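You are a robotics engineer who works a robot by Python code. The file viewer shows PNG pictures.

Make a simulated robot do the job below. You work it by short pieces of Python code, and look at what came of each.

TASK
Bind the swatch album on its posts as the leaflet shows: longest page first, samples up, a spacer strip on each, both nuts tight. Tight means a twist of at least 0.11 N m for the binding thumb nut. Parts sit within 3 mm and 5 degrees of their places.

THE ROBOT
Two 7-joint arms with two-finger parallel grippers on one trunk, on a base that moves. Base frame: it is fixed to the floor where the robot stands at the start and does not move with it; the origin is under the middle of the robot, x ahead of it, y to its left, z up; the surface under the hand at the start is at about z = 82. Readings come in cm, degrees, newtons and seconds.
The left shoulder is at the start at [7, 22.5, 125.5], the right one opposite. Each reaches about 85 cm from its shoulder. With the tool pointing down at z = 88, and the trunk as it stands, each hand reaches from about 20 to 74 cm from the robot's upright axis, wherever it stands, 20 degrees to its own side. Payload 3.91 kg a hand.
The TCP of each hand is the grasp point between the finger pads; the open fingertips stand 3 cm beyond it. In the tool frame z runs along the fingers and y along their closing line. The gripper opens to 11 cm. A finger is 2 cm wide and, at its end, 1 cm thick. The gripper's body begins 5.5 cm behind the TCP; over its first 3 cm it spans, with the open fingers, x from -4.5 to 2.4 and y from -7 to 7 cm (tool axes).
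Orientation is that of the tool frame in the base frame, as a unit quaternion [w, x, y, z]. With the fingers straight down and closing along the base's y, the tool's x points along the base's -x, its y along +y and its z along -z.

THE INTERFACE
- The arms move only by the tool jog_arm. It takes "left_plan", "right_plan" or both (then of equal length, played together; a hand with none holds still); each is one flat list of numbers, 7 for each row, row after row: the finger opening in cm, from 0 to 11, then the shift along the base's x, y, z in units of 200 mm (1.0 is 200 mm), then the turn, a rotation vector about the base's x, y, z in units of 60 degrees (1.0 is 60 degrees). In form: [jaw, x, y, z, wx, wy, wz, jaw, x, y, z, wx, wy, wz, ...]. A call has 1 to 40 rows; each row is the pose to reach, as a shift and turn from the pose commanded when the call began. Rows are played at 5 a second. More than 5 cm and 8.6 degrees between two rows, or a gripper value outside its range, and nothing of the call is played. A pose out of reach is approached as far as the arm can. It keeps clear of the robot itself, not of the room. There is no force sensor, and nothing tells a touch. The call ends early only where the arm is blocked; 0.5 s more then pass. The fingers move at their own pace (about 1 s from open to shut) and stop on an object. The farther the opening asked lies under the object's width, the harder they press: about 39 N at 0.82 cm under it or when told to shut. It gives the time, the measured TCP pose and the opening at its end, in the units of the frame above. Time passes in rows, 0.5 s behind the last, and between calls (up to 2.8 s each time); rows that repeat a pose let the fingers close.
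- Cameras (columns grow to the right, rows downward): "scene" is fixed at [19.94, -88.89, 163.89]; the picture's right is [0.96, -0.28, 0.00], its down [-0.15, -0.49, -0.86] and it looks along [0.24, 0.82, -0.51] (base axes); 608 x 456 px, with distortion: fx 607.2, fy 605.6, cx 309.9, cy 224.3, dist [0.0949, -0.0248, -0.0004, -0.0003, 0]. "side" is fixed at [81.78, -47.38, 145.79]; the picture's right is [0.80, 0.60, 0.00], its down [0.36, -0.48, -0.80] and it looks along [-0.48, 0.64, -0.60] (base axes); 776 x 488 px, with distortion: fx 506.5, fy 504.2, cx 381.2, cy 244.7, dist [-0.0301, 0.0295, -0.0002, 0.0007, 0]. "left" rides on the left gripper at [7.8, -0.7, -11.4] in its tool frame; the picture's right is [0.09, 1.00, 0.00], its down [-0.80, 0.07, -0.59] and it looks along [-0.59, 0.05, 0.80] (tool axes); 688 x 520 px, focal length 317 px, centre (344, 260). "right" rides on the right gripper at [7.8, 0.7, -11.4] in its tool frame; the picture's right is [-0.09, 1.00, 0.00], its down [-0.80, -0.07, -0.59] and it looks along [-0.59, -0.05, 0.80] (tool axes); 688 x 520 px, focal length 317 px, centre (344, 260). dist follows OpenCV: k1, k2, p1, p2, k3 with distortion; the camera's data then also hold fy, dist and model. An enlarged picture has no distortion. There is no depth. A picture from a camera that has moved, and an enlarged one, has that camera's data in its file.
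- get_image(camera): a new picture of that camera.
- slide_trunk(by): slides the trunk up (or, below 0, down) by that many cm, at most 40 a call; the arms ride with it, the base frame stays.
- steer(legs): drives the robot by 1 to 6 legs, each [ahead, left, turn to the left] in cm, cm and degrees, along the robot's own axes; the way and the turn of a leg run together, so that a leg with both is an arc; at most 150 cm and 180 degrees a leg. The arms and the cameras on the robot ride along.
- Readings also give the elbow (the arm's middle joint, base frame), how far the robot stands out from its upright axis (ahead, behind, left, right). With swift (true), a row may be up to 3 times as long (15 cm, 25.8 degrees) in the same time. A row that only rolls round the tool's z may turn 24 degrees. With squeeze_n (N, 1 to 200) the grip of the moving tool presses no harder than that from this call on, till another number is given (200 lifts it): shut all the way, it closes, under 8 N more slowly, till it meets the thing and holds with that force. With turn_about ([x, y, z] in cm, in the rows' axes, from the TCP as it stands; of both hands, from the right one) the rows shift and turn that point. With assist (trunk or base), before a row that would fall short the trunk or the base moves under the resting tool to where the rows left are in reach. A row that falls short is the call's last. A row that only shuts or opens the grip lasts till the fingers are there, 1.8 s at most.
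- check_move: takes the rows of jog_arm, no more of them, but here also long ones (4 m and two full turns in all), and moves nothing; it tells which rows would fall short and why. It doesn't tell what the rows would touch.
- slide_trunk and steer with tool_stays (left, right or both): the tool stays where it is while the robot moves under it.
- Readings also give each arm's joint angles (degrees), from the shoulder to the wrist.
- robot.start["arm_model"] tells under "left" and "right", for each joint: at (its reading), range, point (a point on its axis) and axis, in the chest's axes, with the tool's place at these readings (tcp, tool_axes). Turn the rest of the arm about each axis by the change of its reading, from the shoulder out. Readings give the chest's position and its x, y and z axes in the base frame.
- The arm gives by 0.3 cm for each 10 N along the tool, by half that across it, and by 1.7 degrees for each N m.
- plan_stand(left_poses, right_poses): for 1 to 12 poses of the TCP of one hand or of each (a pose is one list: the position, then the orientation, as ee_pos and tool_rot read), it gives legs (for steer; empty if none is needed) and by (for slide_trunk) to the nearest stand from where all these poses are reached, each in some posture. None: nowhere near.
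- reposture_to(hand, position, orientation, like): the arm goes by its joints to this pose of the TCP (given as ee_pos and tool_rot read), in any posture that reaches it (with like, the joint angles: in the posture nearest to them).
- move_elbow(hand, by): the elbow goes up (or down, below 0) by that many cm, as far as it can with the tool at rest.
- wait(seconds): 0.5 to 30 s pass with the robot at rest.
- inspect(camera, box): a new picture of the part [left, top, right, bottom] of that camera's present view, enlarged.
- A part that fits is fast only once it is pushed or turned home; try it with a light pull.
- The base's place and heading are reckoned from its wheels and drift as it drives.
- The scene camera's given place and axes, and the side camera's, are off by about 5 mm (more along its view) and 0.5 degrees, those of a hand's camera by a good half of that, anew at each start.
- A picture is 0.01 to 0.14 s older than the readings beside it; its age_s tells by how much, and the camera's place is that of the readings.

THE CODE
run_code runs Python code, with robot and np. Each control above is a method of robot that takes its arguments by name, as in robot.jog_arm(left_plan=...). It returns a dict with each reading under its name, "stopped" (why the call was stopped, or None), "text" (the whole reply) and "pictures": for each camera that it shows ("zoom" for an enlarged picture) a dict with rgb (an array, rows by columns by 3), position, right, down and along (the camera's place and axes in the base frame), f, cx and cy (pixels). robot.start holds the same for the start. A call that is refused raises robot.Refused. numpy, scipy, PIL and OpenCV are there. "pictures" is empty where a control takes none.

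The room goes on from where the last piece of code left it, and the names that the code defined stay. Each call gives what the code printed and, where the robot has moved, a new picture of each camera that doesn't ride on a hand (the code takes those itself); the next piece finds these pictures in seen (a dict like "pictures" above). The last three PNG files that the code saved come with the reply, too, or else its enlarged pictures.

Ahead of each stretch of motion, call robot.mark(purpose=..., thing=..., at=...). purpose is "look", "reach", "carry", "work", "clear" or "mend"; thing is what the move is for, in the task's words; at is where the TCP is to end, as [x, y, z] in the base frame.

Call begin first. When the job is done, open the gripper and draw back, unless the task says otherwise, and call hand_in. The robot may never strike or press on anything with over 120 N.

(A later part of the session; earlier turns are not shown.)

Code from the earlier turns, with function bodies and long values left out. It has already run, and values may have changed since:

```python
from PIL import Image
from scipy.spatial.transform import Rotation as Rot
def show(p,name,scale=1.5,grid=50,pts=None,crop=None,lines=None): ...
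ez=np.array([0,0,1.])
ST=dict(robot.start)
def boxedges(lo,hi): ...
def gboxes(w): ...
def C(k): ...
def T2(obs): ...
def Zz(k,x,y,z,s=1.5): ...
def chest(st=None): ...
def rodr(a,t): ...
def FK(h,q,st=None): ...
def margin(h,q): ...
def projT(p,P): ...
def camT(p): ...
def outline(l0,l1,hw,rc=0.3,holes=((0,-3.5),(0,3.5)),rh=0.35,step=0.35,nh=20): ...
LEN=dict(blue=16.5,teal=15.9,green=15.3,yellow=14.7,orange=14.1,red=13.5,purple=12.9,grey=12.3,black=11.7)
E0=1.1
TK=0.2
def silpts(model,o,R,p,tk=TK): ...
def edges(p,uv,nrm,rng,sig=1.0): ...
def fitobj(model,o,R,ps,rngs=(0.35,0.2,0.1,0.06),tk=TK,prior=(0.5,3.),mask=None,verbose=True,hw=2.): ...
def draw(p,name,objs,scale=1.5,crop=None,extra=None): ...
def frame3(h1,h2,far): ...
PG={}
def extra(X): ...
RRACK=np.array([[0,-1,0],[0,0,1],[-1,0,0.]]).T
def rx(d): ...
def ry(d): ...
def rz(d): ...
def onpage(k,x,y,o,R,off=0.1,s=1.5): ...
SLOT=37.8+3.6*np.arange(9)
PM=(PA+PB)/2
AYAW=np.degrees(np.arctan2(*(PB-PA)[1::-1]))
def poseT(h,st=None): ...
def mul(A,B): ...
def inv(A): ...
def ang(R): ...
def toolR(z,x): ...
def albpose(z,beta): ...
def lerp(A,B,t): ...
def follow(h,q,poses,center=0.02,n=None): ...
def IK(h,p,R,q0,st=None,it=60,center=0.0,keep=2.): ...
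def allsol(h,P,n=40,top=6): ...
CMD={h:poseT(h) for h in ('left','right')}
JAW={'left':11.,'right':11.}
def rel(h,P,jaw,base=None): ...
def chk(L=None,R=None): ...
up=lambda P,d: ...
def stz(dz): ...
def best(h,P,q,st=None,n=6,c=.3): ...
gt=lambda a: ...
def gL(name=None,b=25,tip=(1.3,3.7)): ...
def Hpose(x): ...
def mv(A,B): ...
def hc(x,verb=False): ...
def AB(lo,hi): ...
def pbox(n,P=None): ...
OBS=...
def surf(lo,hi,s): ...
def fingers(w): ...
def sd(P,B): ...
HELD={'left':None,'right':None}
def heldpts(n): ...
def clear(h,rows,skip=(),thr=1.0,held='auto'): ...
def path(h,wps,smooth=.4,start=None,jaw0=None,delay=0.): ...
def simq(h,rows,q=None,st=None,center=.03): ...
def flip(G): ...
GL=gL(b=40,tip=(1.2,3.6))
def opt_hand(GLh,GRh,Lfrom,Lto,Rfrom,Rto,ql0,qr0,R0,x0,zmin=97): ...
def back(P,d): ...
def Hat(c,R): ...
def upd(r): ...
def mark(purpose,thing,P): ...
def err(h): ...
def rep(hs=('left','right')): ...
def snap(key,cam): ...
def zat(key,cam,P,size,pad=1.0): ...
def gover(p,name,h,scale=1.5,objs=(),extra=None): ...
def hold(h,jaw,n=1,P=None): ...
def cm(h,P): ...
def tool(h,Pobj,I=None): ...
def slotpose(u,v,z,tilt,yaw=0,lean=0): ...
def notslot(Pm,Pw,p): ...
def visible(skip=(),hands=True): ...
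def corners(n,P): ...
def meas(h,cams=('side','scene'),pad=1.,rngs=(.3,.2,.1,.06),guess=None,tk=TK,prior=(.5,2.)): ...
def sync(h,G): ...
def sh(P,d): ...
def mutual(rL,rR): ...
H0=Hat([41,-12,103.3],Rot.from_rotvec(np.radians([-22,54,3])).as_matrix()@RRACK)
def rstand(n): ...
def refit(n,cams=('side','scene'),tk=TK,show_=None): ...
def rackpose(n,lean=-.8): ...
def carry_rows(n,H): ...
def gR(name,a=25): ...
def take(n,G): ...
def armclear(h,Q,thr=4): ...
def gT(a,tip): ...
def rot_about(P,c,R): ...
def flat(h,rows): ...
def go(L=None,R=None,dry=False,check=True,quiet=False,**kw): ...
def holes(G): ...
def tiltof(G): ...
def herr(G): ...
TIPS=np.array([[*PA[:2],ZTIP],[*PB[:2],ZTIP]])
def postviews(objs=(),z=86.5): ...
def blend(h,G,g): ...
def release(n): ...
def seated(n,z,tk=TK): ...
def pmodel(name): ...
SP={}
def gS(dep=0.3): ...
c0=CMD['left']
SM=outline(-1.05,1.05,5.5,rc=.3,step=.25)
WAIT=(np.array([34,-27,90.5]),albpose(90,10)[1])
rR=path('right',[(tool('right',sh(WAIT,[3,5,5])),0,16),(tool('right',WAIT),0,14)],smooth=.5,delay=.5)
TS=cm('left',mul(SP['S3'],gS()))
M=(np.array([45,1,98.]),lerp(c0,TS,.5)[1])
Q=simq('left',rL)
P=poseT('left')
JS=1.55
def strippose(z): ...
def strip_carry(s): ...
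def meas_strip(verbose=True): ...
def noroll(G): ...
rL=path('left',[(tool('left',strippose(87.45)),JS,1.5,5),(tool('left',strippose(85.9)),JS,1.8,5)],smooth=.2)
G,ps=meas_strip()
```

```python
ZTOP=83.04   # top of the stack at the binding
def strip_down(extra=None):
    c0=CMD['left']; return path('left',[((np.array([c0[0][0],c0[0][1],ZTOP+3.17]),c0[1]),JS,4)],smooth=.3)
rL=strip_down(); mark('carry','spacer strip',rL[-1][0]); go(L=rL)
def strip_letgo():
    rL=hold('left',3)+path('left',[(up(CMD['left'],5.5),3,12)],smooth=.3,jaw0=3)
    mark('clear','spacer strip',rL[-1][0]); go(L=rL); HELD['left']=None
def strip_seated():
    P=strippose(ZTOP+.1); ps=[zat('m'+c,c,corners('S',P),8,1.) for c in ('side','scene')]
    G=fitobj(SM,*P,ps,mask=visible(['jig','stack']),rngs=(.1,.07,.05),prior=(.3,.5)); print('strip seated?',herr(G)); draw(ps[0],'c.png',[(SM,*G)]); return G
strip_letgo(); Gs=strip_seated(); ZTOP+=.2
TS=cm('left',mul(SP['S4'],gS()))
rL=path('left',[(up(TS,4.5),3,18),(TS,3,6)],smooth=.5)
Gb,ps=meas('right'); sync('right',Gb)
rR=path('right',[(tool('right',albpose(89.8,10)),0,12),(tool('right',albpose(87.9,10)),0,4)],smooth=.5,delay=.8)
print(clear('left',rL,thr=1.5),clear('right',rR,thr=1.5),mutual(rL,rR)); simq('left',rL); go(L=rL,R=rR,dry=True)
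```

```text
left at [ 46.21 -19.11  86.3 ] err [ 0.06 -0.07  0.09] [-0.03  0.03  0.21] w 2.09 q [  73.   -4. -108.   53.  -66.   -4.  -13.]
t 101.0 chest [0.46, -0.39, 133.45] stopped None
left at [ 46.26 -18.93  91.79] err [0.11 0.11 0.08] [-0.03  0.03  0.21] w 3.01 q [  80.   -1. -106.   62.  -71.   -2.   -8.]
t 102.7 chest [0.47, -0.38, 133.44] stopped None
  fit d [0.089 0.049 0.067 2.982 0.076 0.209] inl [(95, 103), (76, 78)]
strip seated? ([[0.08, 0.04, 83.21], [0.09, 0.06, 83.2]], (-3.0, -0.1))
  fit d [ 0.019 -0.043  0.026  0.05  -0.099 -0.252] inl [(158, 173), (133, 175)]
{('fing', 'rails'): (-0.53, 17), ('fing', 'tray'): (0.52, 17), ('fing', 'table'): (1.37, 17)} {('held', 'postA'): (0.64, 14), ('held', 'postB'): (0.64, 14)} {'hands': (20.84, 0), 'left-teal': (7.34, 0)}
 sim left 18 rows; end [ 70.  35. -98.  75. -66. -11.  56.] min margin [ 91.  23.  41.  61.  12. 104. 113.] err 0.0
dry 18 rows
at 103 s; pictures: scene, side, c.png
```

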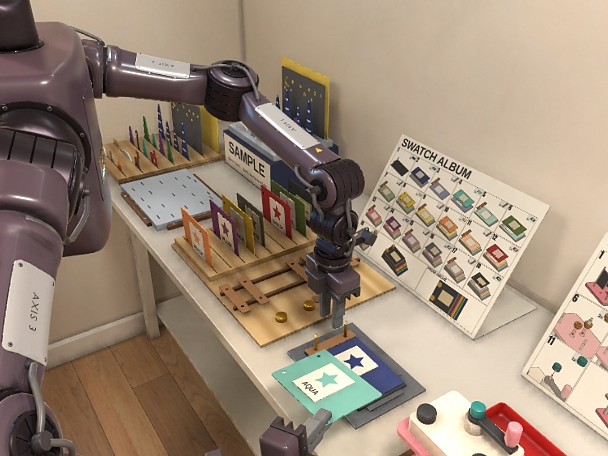

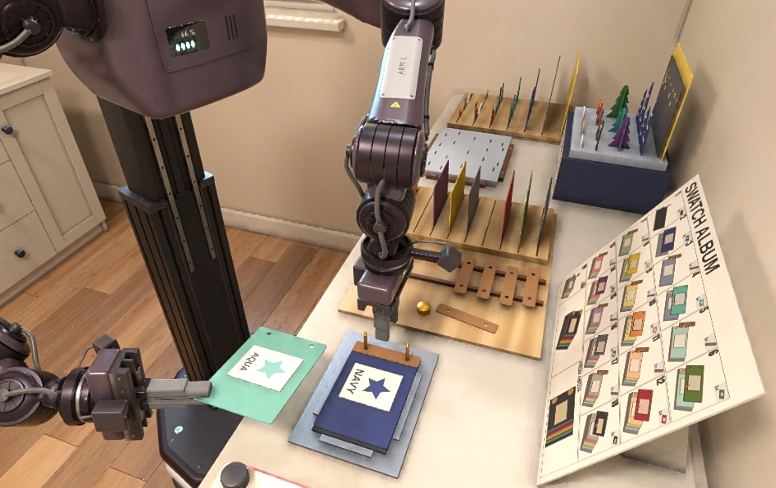

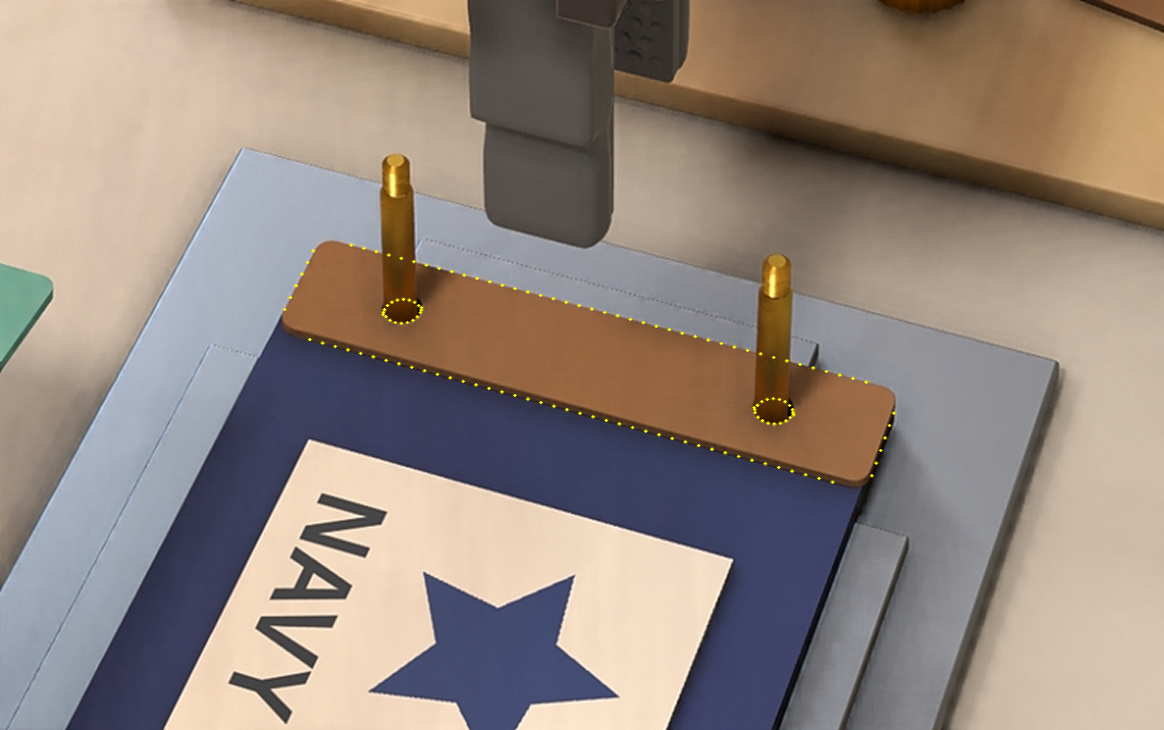

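```python
SM=outline(-1.1,1.1,5.5,rc=.3,step=.25)
mark('carry','teal page',rR[-1][0]); go(L=rL,R=rR)
G,ps=meas('right'); print(herr(G)); postviews([(pmodel('teal'),*G)]); show(zat('z','left',corners('S4',SP['S4']),10),'c.png',1)
```

```text
left at [54.3   4.   86.41] err [0.1  0.09 0.09] [0.09 0.07 0.02] w 3.01 q [ 67.  36. -94.  75. -68. -14.  55.]
right at [ 39.23 -33.47  90.57] err [-0.12 -0.15  0.07] [0.17 0.16 0.18] w 0.07 q [  1.  53. -51.  88.  19.  31. 125.]
t 106.7 chest [0.56, -0.01, 133.41] stopped None
  fit d [-0.101  0.051 -0.016 -0.062  0.102  0.179] inl [(131, 171), (173, 175)]
([[-0.28, -0.09, 87.99], [-0.27, -0.04, 87.96]], (9.9, -0.3))
at 107 s; pictures: scene, side, a.png, b.png, c.png
```

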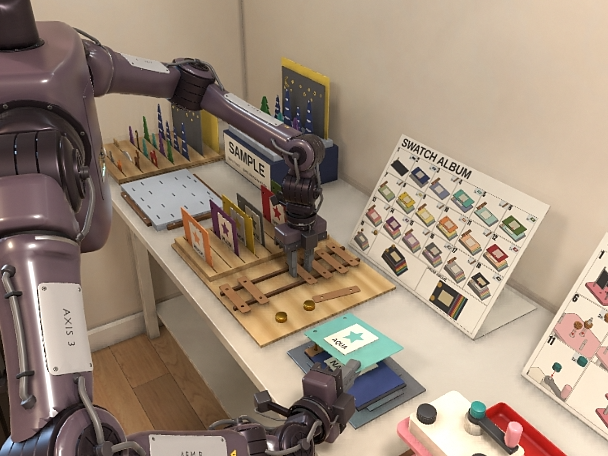

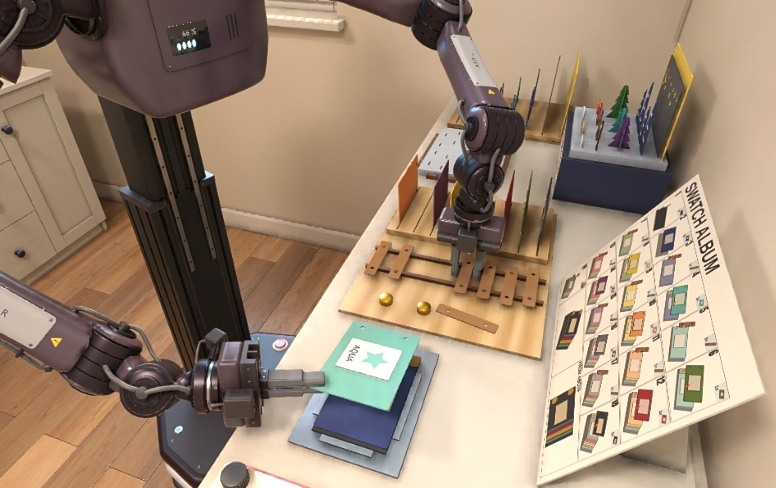

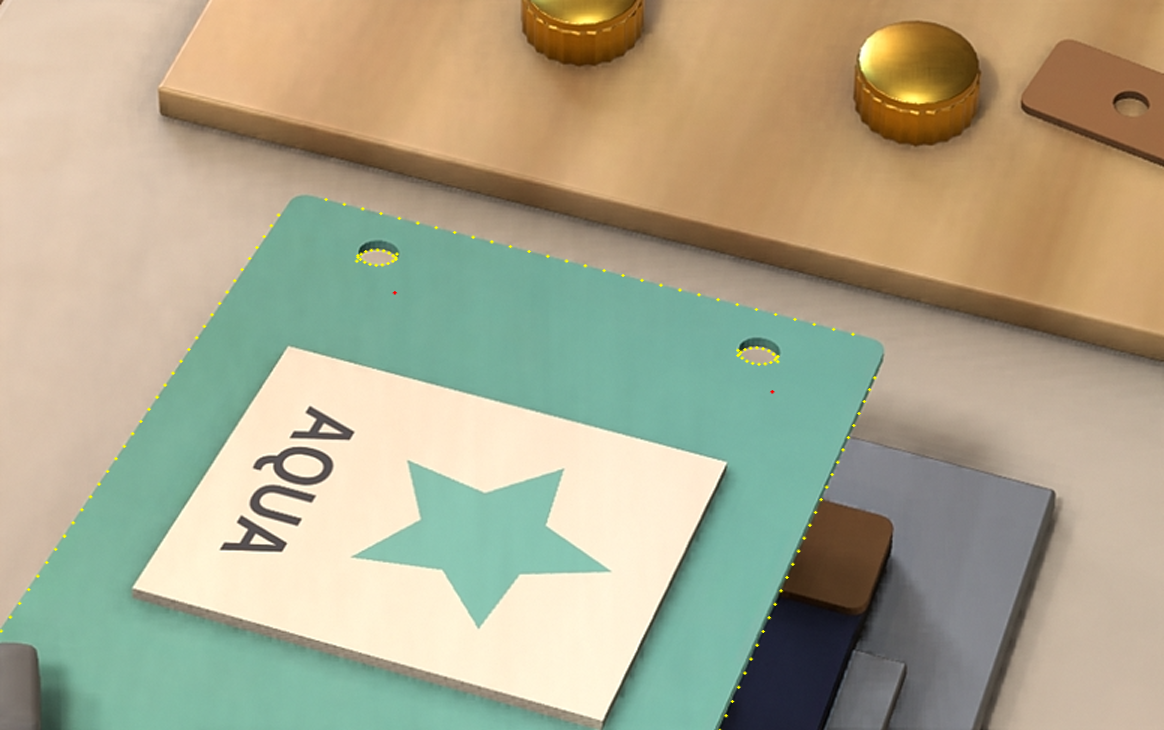

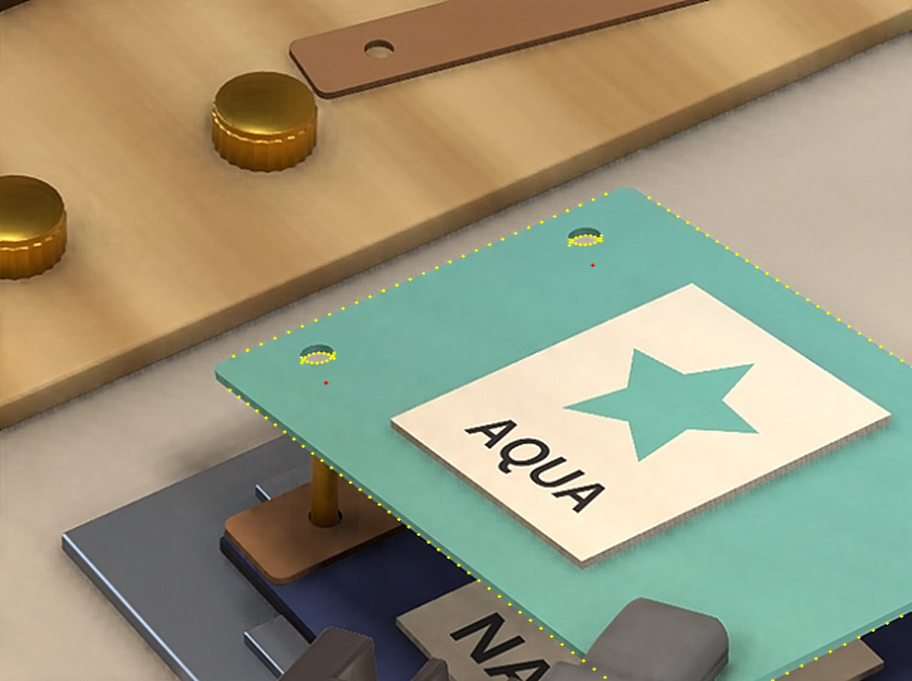

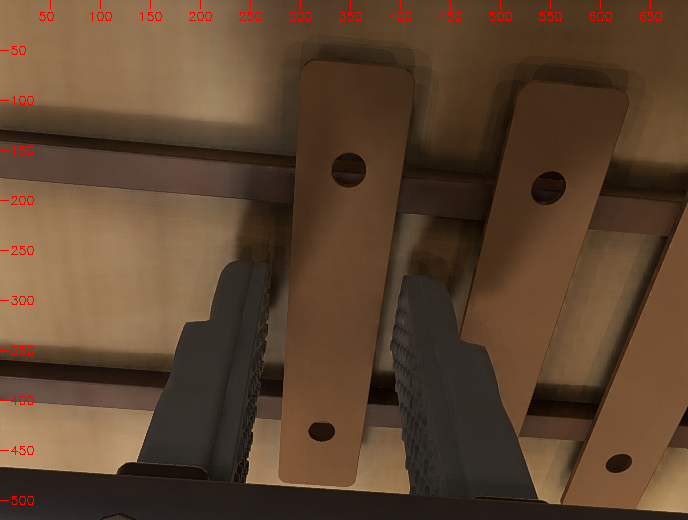

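```python
def nm(n): return 'front cover' if n=='black' else n+' page'
def thread(n,G,g=.9,tk=TK):
    blend('right',G,g)
    d=gR(n)[0][0]; zf=max(88.45-d*np.sin(np.radians(13)),ZTOP+.47); z1=max(86.1,zf)
    rR=path('right',[(tool('right',albpose(87.55,10)),0,1.5,5),(tool('right',albpose(z1,10)),0,1.8,5)],smooth=.2)
    mark('carry',nm(n),rR[-1][0]); go(R=rR,quiet=True)
    G,ps=meas('right',tk=tk); print(herr(G),'aim',z1)
    if holes(G)[:,2].max()>z1+.25 or np.abs(holes(G)[:,:2]-TIPS[:,:2]).max()>.15: postviews(); print('NOT ON'); return False
    if z1-zf>.15:
        blend('right',G,.5)
        rR=path('right',[(tool('right',albpose(zf,13)),0,2,6)],smooth=.2); print(clear('right',rR,skip=['postA','postB'],thr=.8))
        mark('carry',nm(n),rR[-1][0]); go(R=rR,quiet=True)
        G,ps=meas('right',tk=tk); print(herr(G),'aim',zf)
    return True
def setstack(): OBS['stack']=AB((40.6,-35,82),(51.8,-17.9,ZTOP))
setstack()
if thread('teal',G):
    release('teal'); Gs=seated('teal',ZTOP+.1); ZTOP+=.2; setstack()
```

```text
fit d [ 0.042  0.071  0.015 -0.175 -0.109 -0.227] inl [(106, 144), (145, 147)]
([[-0.04, 0.02, 86.04], [-0.03, -0.02, 86.06]], (10.0, 0.2)) aim 86.1
{}
  fit d [ 0.063  0.04  -0.048 -0.16   0.012 -0.045] inl [(108, 145), (137, 137)]
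([[0.02, 0.02, 85.23], [0.03, 0.02, 85.25]], (12.8, 0.2)) aim 85.17294570653597
right at [ 35.37 -34.88  89.43] err [-0.11  0.05 -0.06] [-0.04  0.12 -0.03] w 2.18 q [ -4.  57. -50.  89.  22.  33. 123.]
t 111.5 chest [0.51, -0.04, 133.41] stopped None
  fit d [-0.01   0.04   0.028 -0.078 -0.049  0.005] inl [(135, 152), (87, 137)]
teal seated? ([[-0.02, 0.04, 83.37], [-0.0, 0.04, 83.37]], (0.1, 0.0))
at 111 s; pictures: scene, side, a.png, b.png
```

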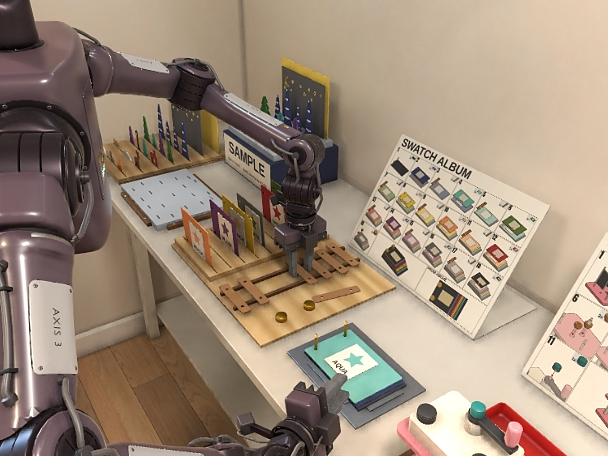

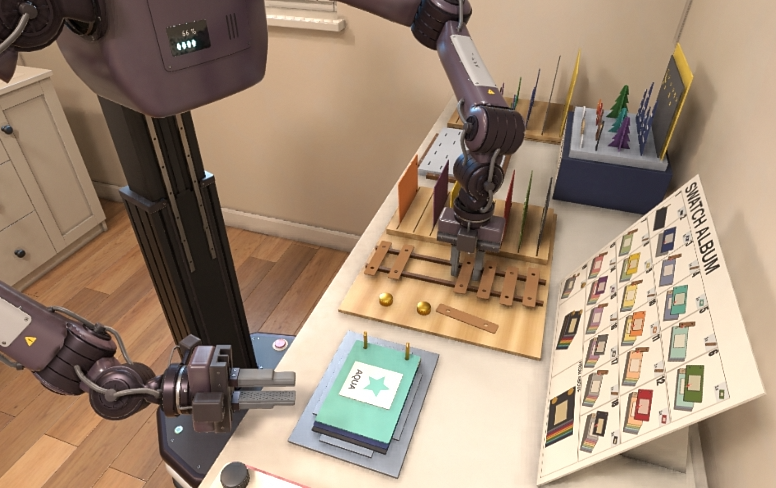

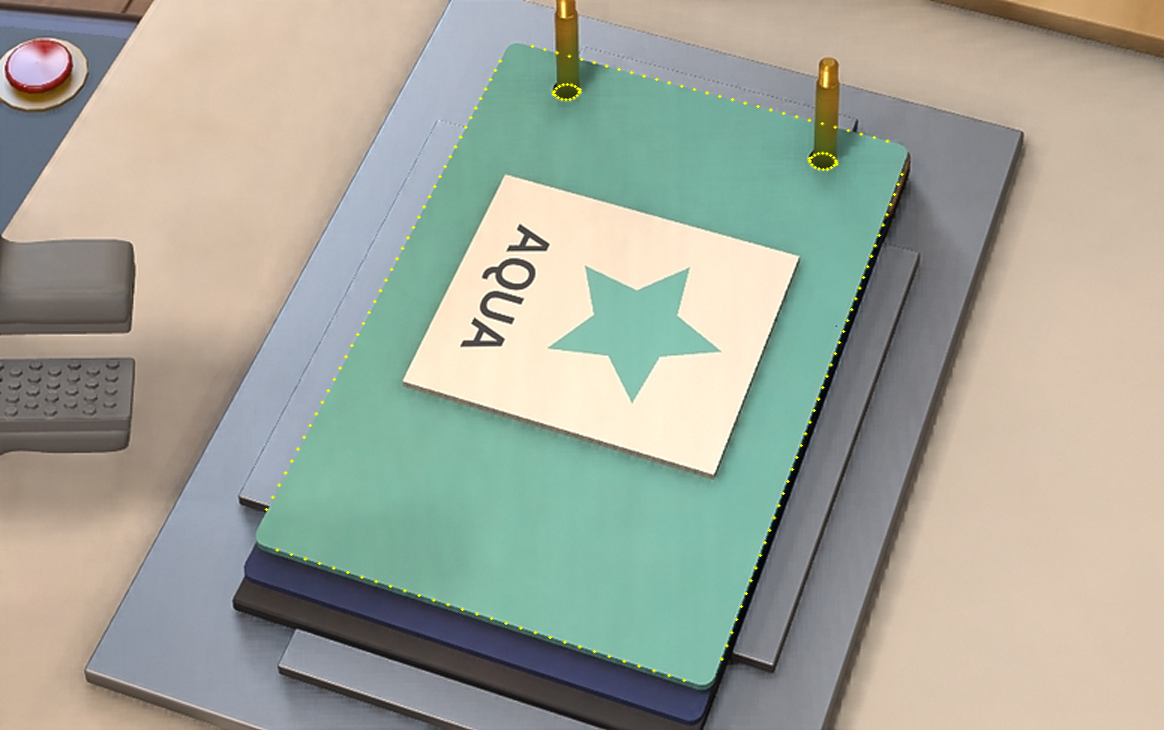

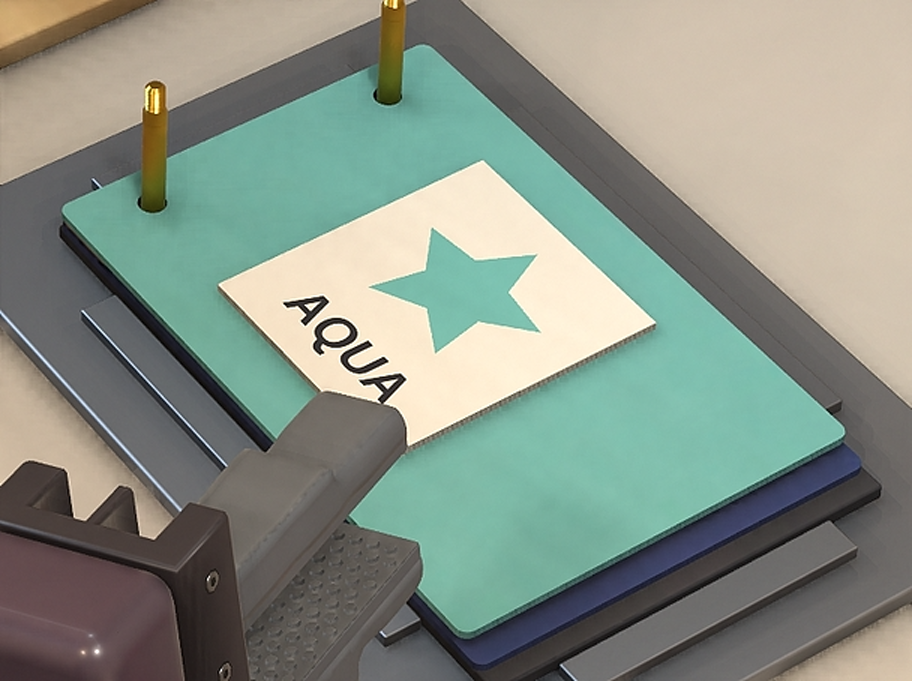

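```python
def strip_on(s,grip=True):
    if grip: mark('reach','spacer strip',CMD['left']); go(L=hold('left',JS),quiet=True); print('w',ST['left_width']); assert 1.9<ST['left_width']<2.3
    rL=strip_carry(s); c=clear('left',rL[3:],thr=1.,skip=['postA','postB']); print(c,mutual(rL,hold('right',JAW['right'])))
    mark('carry','spacer strip',rL[-1][0]); go(L=rL,quiet=True)
    G,ps=meas_strip(); print(herr(G)); 
    if np.abs(holes(G)[:,:2]-TIPS[:,:2]).max()>.5 or np.abs(holes(G)[:,2]-87.75).max()>.35: postviews([(SM,*G)],87.3); print('LOOK'); return False
    return strip_thread(G)
def strip_thread(G):
    blend('left',noroll(G),.85); z1=max(85.9,ZTOP+.6)
    rL=path('left',[(tool('left',strippose(87.45)),JS,1.5,5),(tool('left',strippose(z1)),JS,1.8,5)],smooth=.2)
    mark('carry','spacer strip',rL[-1][0]); go(L=rL,quiet=True)
    G,ps=meas_strip(); print(herr(G),'aim',z1,'err',err('left')[0])
    if holes(G)[:,2].max()>z1+.3 or np.abs(holes(G)[:,:2]-TIPS[:,:2]).max()>.17: postviews([(SM,*G)]); print('NOT ON'); return False
    if CMD['left'][0][2]-(ZTOP+3.17)>.2:
        rL=strip_down(); mark('carry','spacer strip',rL[-1][0]); go(L=rL,quiet=True)
    strip_letgo(); strip_seated(); return True
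if strip_on('S4'): ZTOP+=.2; setstack()
refit('green',show_=['a.png','b.png'])
def fetch_rows(n):
    PB_=rackpose(n,-.8 if n!='black' else 0); TB=cm('left',mul(PB_,GL)); c0=CMD['left']
    M=(np.array([(c0[0][0]+TB[0][0])/2+2,8,99.5]),lerp(c0,TB,.65)[1])
    return PB_,path('left',[(M,1.6,22),(sh(TB,[0,-1,4.8]),1.6,20),(TB,1.6,6)],smooth=.5)
PB_,rL=fetch_rows('green'); print(clear('left',rL,thr=1.5)); Q=simq('left',rL); print(armclear('left',Q)); go(L=rL,dry=True)
```

```text
w 2.1
{} {'hands': (10.84, 17), 'right-S4': (12.88, 17)}
  fit d [-0.25   0.047 -0.147 -0.197  0.174  0.06 ] inl [(91, 95), (85, 89)]
([[-0.26, 0.04, 87.61], [-0.24, 0.05, 87.59]], (0.2, -0.2))
  fit d [-0.023  0.1    0.058 -0.367  0.201  0.067] inl [(58, 61), (59, 59)]
([[-0.03, 0.1, 85.97], [-0.02, 0.1, 85.95]], (0.4, -0.2)) aim 85.9 err [-0.14  -0.064  0.014]
left at [ 46.44 -18.89  92.08] err [ 0.05  0.1  -0.03] [ 0.1   0.01 -0.11] w 2.99 q [  80.   -1. -106.   63.  -72.   -2.   -8.]
t 122.3 chest [0.44, -0.22, 133.42] stopped None
  fit d [ 0.087  0.002  0.046 -0.247  0.285  0.124] inl [(101, 108), (96, 96)]
strip seated? ([[0.08, -0.01, 83.6], [0.09, 0.01, 83.57]], (0.2, -0.3))
  fit d [-0.006 -0.046  0.006 -0.34  -0.08  -0.027] inl [(96, 136), (36, 76)]
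green [[62.98, 29.8, 83.01], [62.46, 30.11, 93.99], [62.99, 14.51, 83.43], [62.47, 14.81, 94.42]]
{('fing', 'green'): (0.39, 16), ('body', 'sample'): (1.26, 19)}
 sim left 20 rows; end [ 69.  61. -95.  44. -61.  49.   6.] min margin [ 90.  24.  42.  42.  13.  66. 160.] err 0.0
{}
dry 20 rows
at 122 s; pictures: scene, side, c.png, a.png, b.png
```

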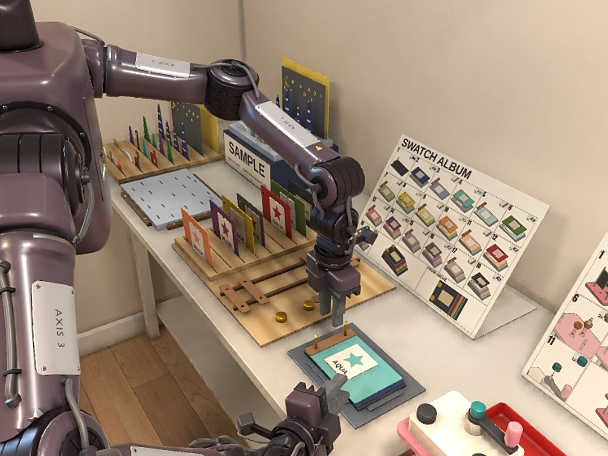

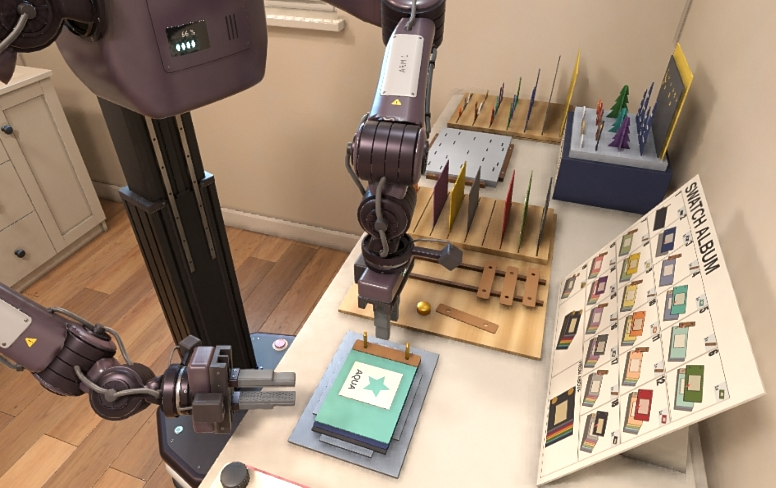

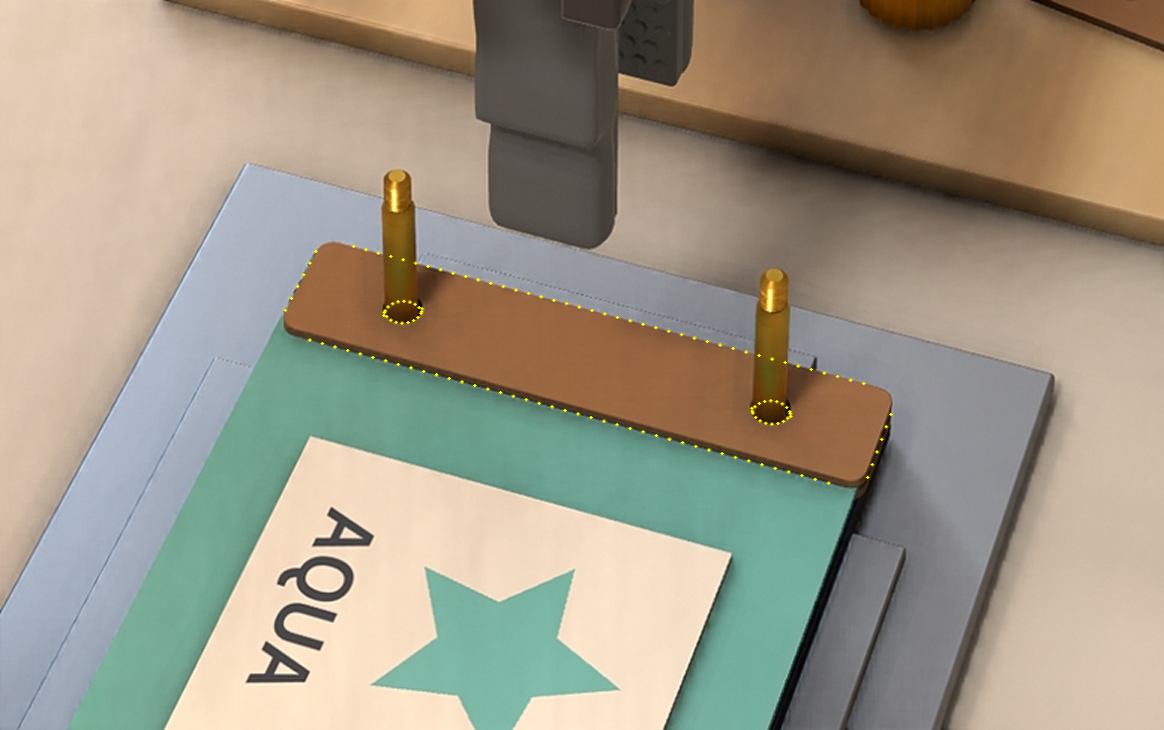

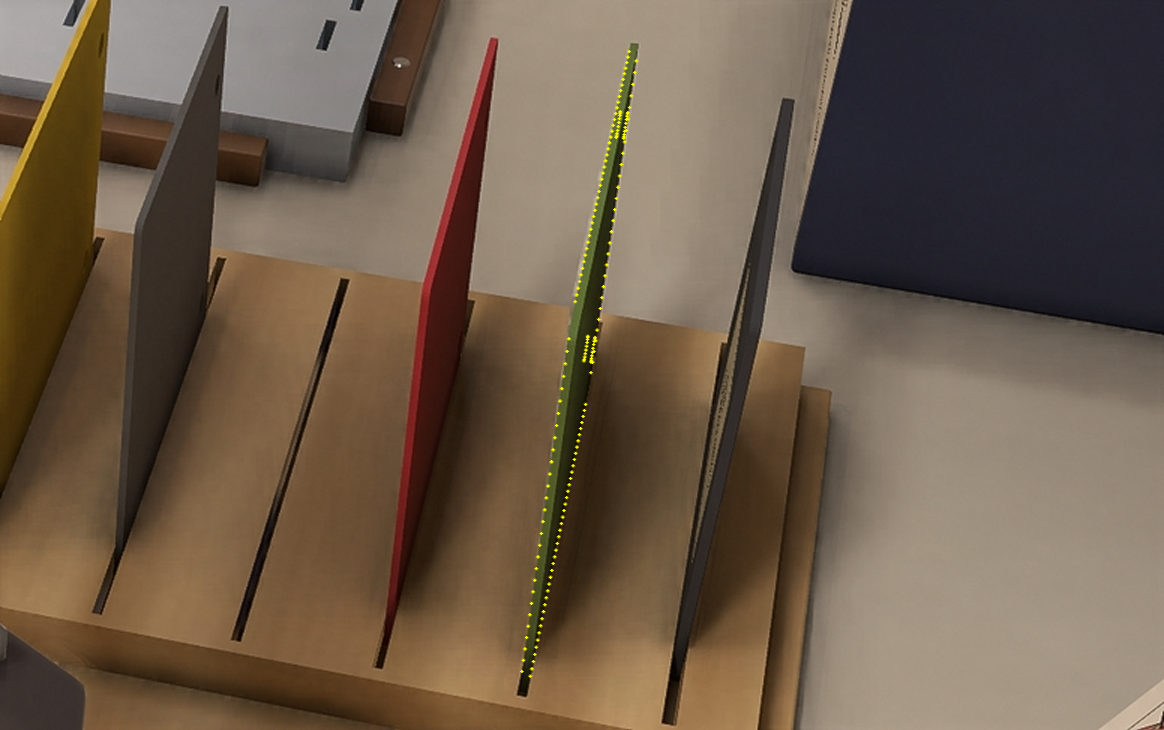

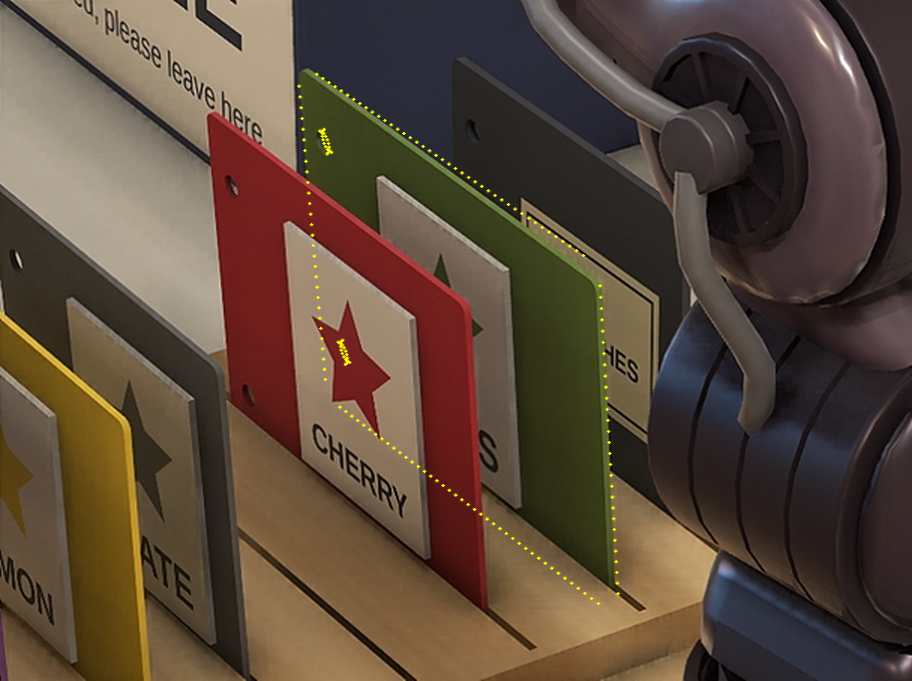

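```python
OBS['sample']=AB((67.5,39,81),(92,68,94)); OBS['figs']=AB((69.5,41,81),(92,68,106))
for n,i in dict(orange=0,yellow=3,red=6,green=7).items():
    R=ry(-2.4)@RRACK; PG[n]=(np.array([SLOT[i],22.33+LEN[n]/2-E0,83.04])+5.5*R[:,1],R); OBS[n]=pbox(n)
def fetch(n,tk=TK):
    PB_,rL=fetch_rows(n); print(clear('left',rL,thr=1.2)); Q=simq('left',rL); print(armclear('left',Q))
    mark('reach',nm(n),rL[-1][0]); go(L=rL+hold('left',0,1,rL[-1][0]),quiet=True); print('w',ST['left_width'],err('left')); assert ST['left_width']<.35
    HELD['left']=(n,mul(inv(CMD['left']),PB_)); OBS.pop(n)
    rL=carry_rows(n,H0); rR=path('right',[(rstand(n),2,14)],smooth=.6,delay=.8); print(clear('left',rL[3:],thr=1.2),mutual(rL,rR)); simq('left',rL)
    mark('carry',nm(n),rL[-1][0]); go(L=rL,R=rR,quiet=True)
    G,ps=meas('left',rngs=(.6,.3,.15,.06),tk=tk); print(G[0]-H0[0],np.degrees(Rot.from_matrix(G[1]@H0[1].T).as_rotvec())); draw(ps[0],'a.png',[(pmodel(n),*G)],1); draw(ps[1],'b.png',[(pmodel(n),*G)],1)
    assert np.linalg.norm(G[0]-H0[0])<1 and ang(G[1]@H0[1].T)<3
    return G
def handover(n,G,tk=TK):
    take(n,G); G2,ps=meas('left',guess=G,rngs=(.3,.15,.06),tk=tk); print('shift',G2[0]-G[0],ang(G2[1]@G[1].T)); sync('right',G2); gover(ps[1],'c.png','right',scale=1)
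    assert ST['right_width']<.35
G=fetch('green'); handover('green',G)
```

```text
{('fing', 'green'): (0.47, 16)}
 sim left 20 rows; end [ 69.  61. -95.  44. -61.  49.   5.] min margin [ 90.  24.  42.  42.  13.  66. 160.] err 0.0
{'figs': (3.3, 19)}
w 0.17 (array([-0.034,  0.08 ,  0.093]), array([-0.016,  0.254, -0.024]))
{} {'hands': (19.2, 16), 'right-green': (4.55, 16)}
 sim left 17 rows; end [ 43.  56. -62.  92. -51.  49.  79.] min margin [101.  79.  56.  42.  19.  66.  93.] err 0.0
  fit d [ 0.068 -0.046  0.093  0.326  0.024 -0.374] inl [(139, 140), (100, 149)]
[-0.007  0.097  0.007] [ 0.417  0.052 -0.471]
right at [ 37.16 -21.33 101.89] err [-0.13 -0.01 -0.09] [ 0.04 -0.15  0.17] w 0.07 q [  9.  52. -61.  96.  22.  53. 105.]
t 134.7 chest [0.47, -0.01, 133.55] stopped None
  fit d [ 0.031  0.04   0.031 -0.019  0.08  -0.044] inl [(122, 124), (85, 142)]
shift [0.031 0.04  0.031] 0.09319888921466296
at 135 s; pictures: scene, side, a.png, b.png, c.png
```

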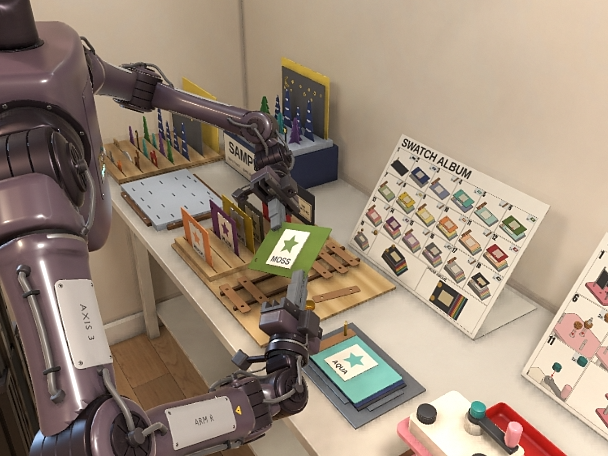

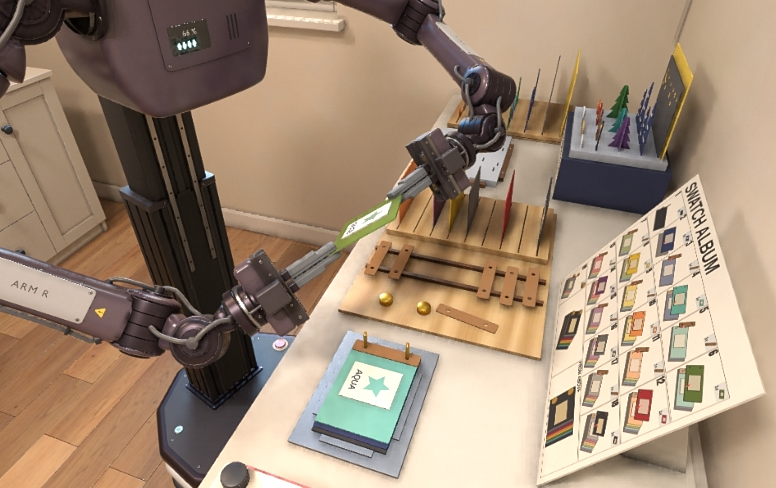

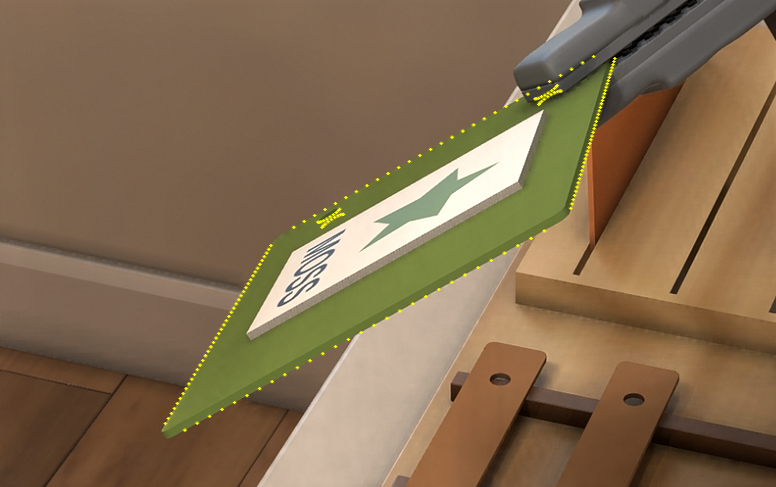

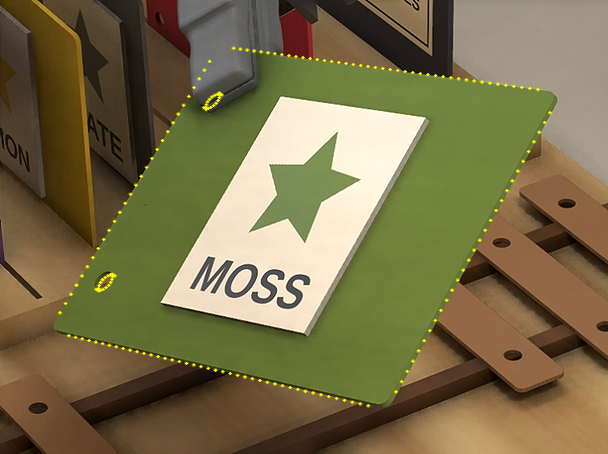

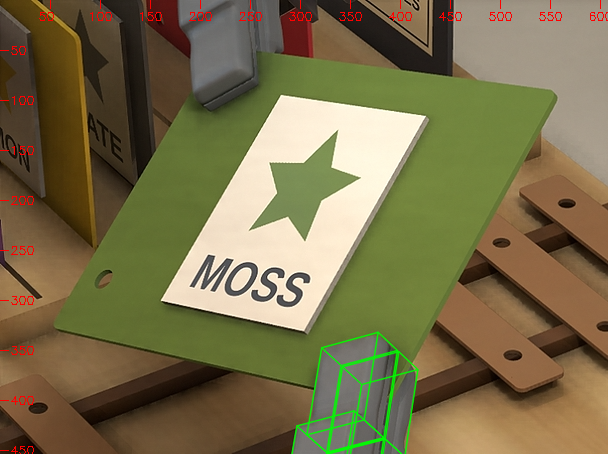

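```python
def to_posts(n,s,TS=None,jaw=3,tk=TK,dry=False):
    c0=CMD['left']; TS=TS or cm('left',mul(SP[s],gS())); HELD['left']=None
    rL=path('left',[(back(c0,4.3),2,11),(up(TS,5),jaw,16),(TS,jaw,6)],smooth=.5,jaw0=2)
    rR=path('right',[(tool('right',albpose(90.5,10)),0,14),(tool('right',albpose(87.9,10)),0,5)],smooth=.5,delay=.4)
    cl=clear('left',rL,thr=1.5,skip=['rails','tray','table']); cr=clear('right',rR,thr=1.5,skip=['postA','postB']); mu=mutual(rL,rR); print(cl,cr,mu); Q=simq('left',rL); print(armclear('left',Q))
    if dry: return rL,rR
    assert all(v[0]>.5 for v in list(cl.values())+list(cr.values())+list(mu.values()))
    mark('clear',nm(n),CMD['left']); go(L=hold('left',2),quiet=True)
    mark('carry',nm(n),rR[-1][0]); go(L=rL,R=rR,quiet=True)
    G,ps=meas('right',rngs=(.5,.3,.15,.06),tk=tk); print(herr(G)); return G
def page_on(n,G,tk=TK):
    global ZTOP
    assert np.abs(holes(G)[:,:2]-TIPS[:,:2]).max()<.7 and np.abs(holes(G)[:,2]-87.9).max()<.45
    if not thread(n,G,tk=tk): return False
    release(n); Gs=seated(n,ZTOP+tk/2,tk)
    if np.abs(holes(Gs)[:,2]-ZTOP-tk/2).max()>.15: print('CHECK SEAT'); return False
    ZTOP+=tk; setstack(); return True
G=to_posts('green','S5'); print(page_on('green',G)); show(zat('z','left',corners('S5',SP['S5']),10),'c.png',1)
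```

```text
{} {} {'hands': (13.5, 0), 'left-green': (0.8, 0)}
 sim left 19 rows; end [  73.   30. -104.   64.  -64.   -3.   53.] min margin [92. 53. 43. 52. 13. 62. 93.] err 0.0
{}
  fit d [ 0.1    0.175 -0.165  0.221  0.212  0.365] inl [(104, 170), (171, 173)]
([[-0.04, -0.04, 87.7], [-0.03, -0.0, 87.67]], (9.8, -0.3))
  fit d [ 0.153  0.16   0.162  0.221  0.078 -0.089] inl [(97, 143), (138, 144)]
([[-0.04, 0.03, 86.18], [-0.03, -0.0, 86.15]], (9.8, -0.3)) aim 86.1
{}
  fit d [ 0.184  0.056  0.174  0.046 -0.073  0.232] inl [(95, 144), (142, 145)]
([[-0.01, -0.03, 85.39], [0.0, -0.03, 85.38]], (12.8, -0.1)) aim 85.3079163391423
right at [ 35.1  -34.63  89.77] err [-0.14 -0.25  0.16] [ 0.03  0.12 -0.  ] w 2.18 q [ -4.  57. -52.  90.  25.  33. 123.]
t 144.4 chest [0.41, -0.03, 133.73] stopped None
  fit d [-0.055 -0.034  0.095  0.338  0.316  0.253] inl [(93, 155), (136, 139)]
green seated? ([[-0.06, -0.05, 83.85], [-0.05, -0.02, 83.82]], (-0.3, -0.3))
True
at 144 s; pictures: scene, side, a.png, b.png, c.png
```

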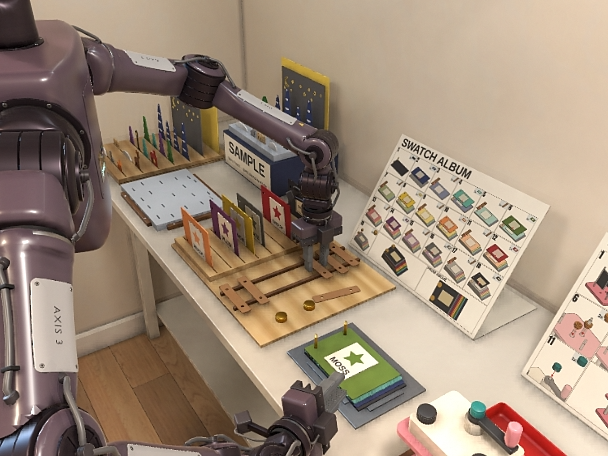

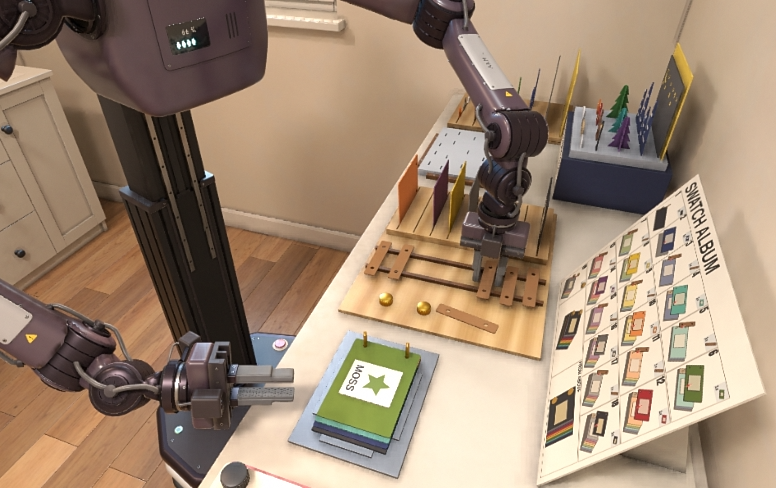

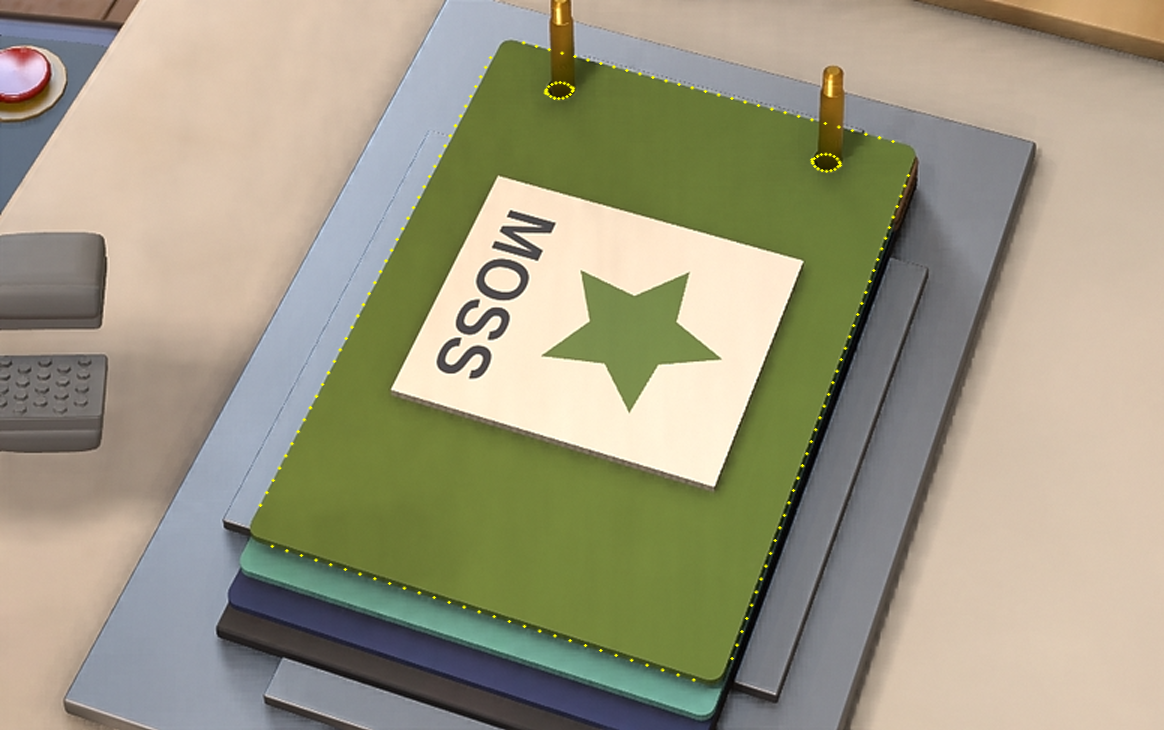

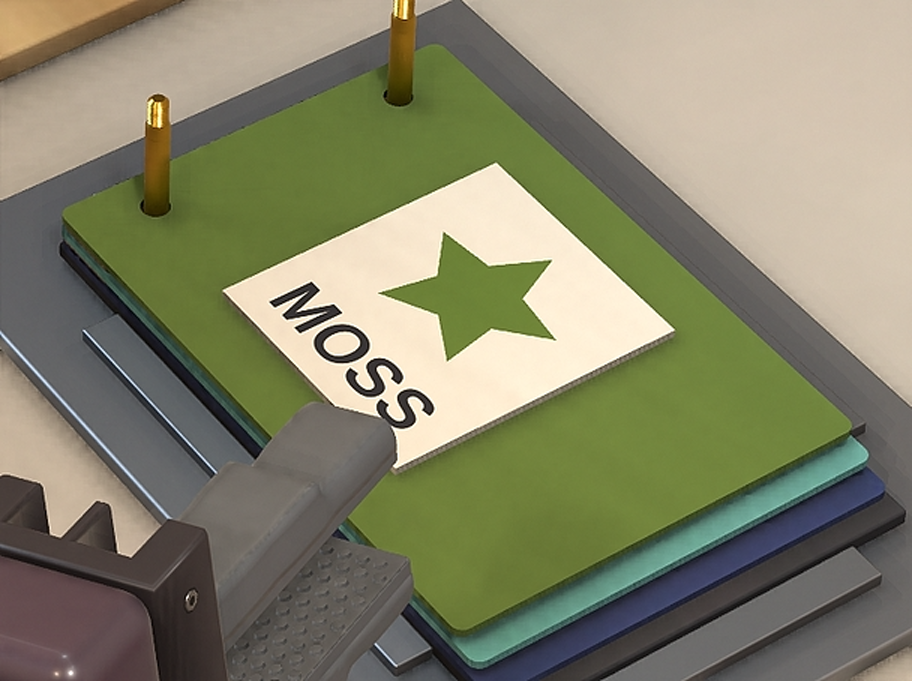

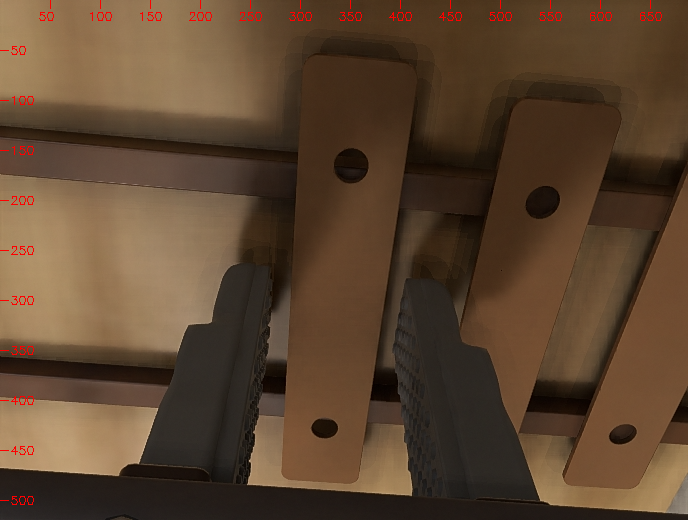

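```python
ZTOP=83.88; setstack()
ok=strip_on('S5'); assert ok; ZTOP+=.22; setstack(); Image.open('c.png').resize((776,487)).save('s.png')
G=fetch('yellow'); handover('yellow',G); Image.open('s.png').save('a.png')
```

```text
w 2.12
{} {'hands': (10.54, 17), 'right-S5': (12.45, 17)}
  fit d [0.192 0.058 0.059 0.143 0.56  0.144] inl [(94, 98), (88, 93)]
([[0.19, 0.05, 87.84], [0.2, 0.07, 87.77]], (-0.1, -0.6))
  fit d [ 0.043  0.109 -0.11  -0.311 -0.095  0.085] inl [(61, 63), (55, 57)]
([[0.04, 0.1, 85.78], [0.05, 0.11, 85.8]], (0.3, 0.1)) aim 85.9 err [ 0.032 -0.049 -0.029]
left at [ 46.15 -19.07  92.63] err [ 0.15 -0.08  0.08] [-0.09 -0.09  0.19] w 3.03 q [  84.   -2. -111.   65.  -69.    2.   -4.]
t 154.5 chest [0.47, -0.3, 133.3] stopped None
  fit d [0.08  0.029 0.014 0.103 0.297 0.113] inl [(97, 103), (93, 93)]
strip seated? ([[0.07, 0.02, 84.01], [0.09, 0.04, 83.98]], (-0.1, -0.3))
{('fing', 'yellow'): (0.47, 15.5), ('fing', 'purple'): (1.02, 19)}
 sim left 20 rows; end [  67.   92. -102.   91.  -40.   38.   22.] min margin [ 86.  24.  37.  38.  16.  77. 149.] err 0.0
{}
w 0.12 (array([ 0.117, -0.034, -0.017]), array([0.228, 0.167, 0.082]))
{} {'hands': (18.81, 16), 'right-yellow': (4.55, 16)}
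 sim left 17 rows; end [ 58.  59. -84.  95. -33.  54.  90.] min margin [101.  53.  49.  33.  40.  61.  82.] err 0.0
  fit d [ 0.017  0.13   0.191  0.197  0.049 -0.185] inl [(135, 136), (90, 149)]
[0.093 0.12  0.026] [ 0.288  0.077 -0.282]
right at [ 37.21 -20.82 101.78] err [-0.1  -0.08 -0.08] [-0.07  0.06 -0.03] w 0.07 q [ 10.  51. -62.  96.  22.  52. 105.]
t 167.0 chest [0.46, 0.04, 133.61] stopped None
  fit d [ 0.01   0.032 -0.013  0.008  0.1    0.009] inl [(119, 120), (92, 140)]
shift [ 0.01   0.032 -0.013] 0.1003592930083407
at 167 s; pictures: scene, side, b.png, c.png, a.png
```

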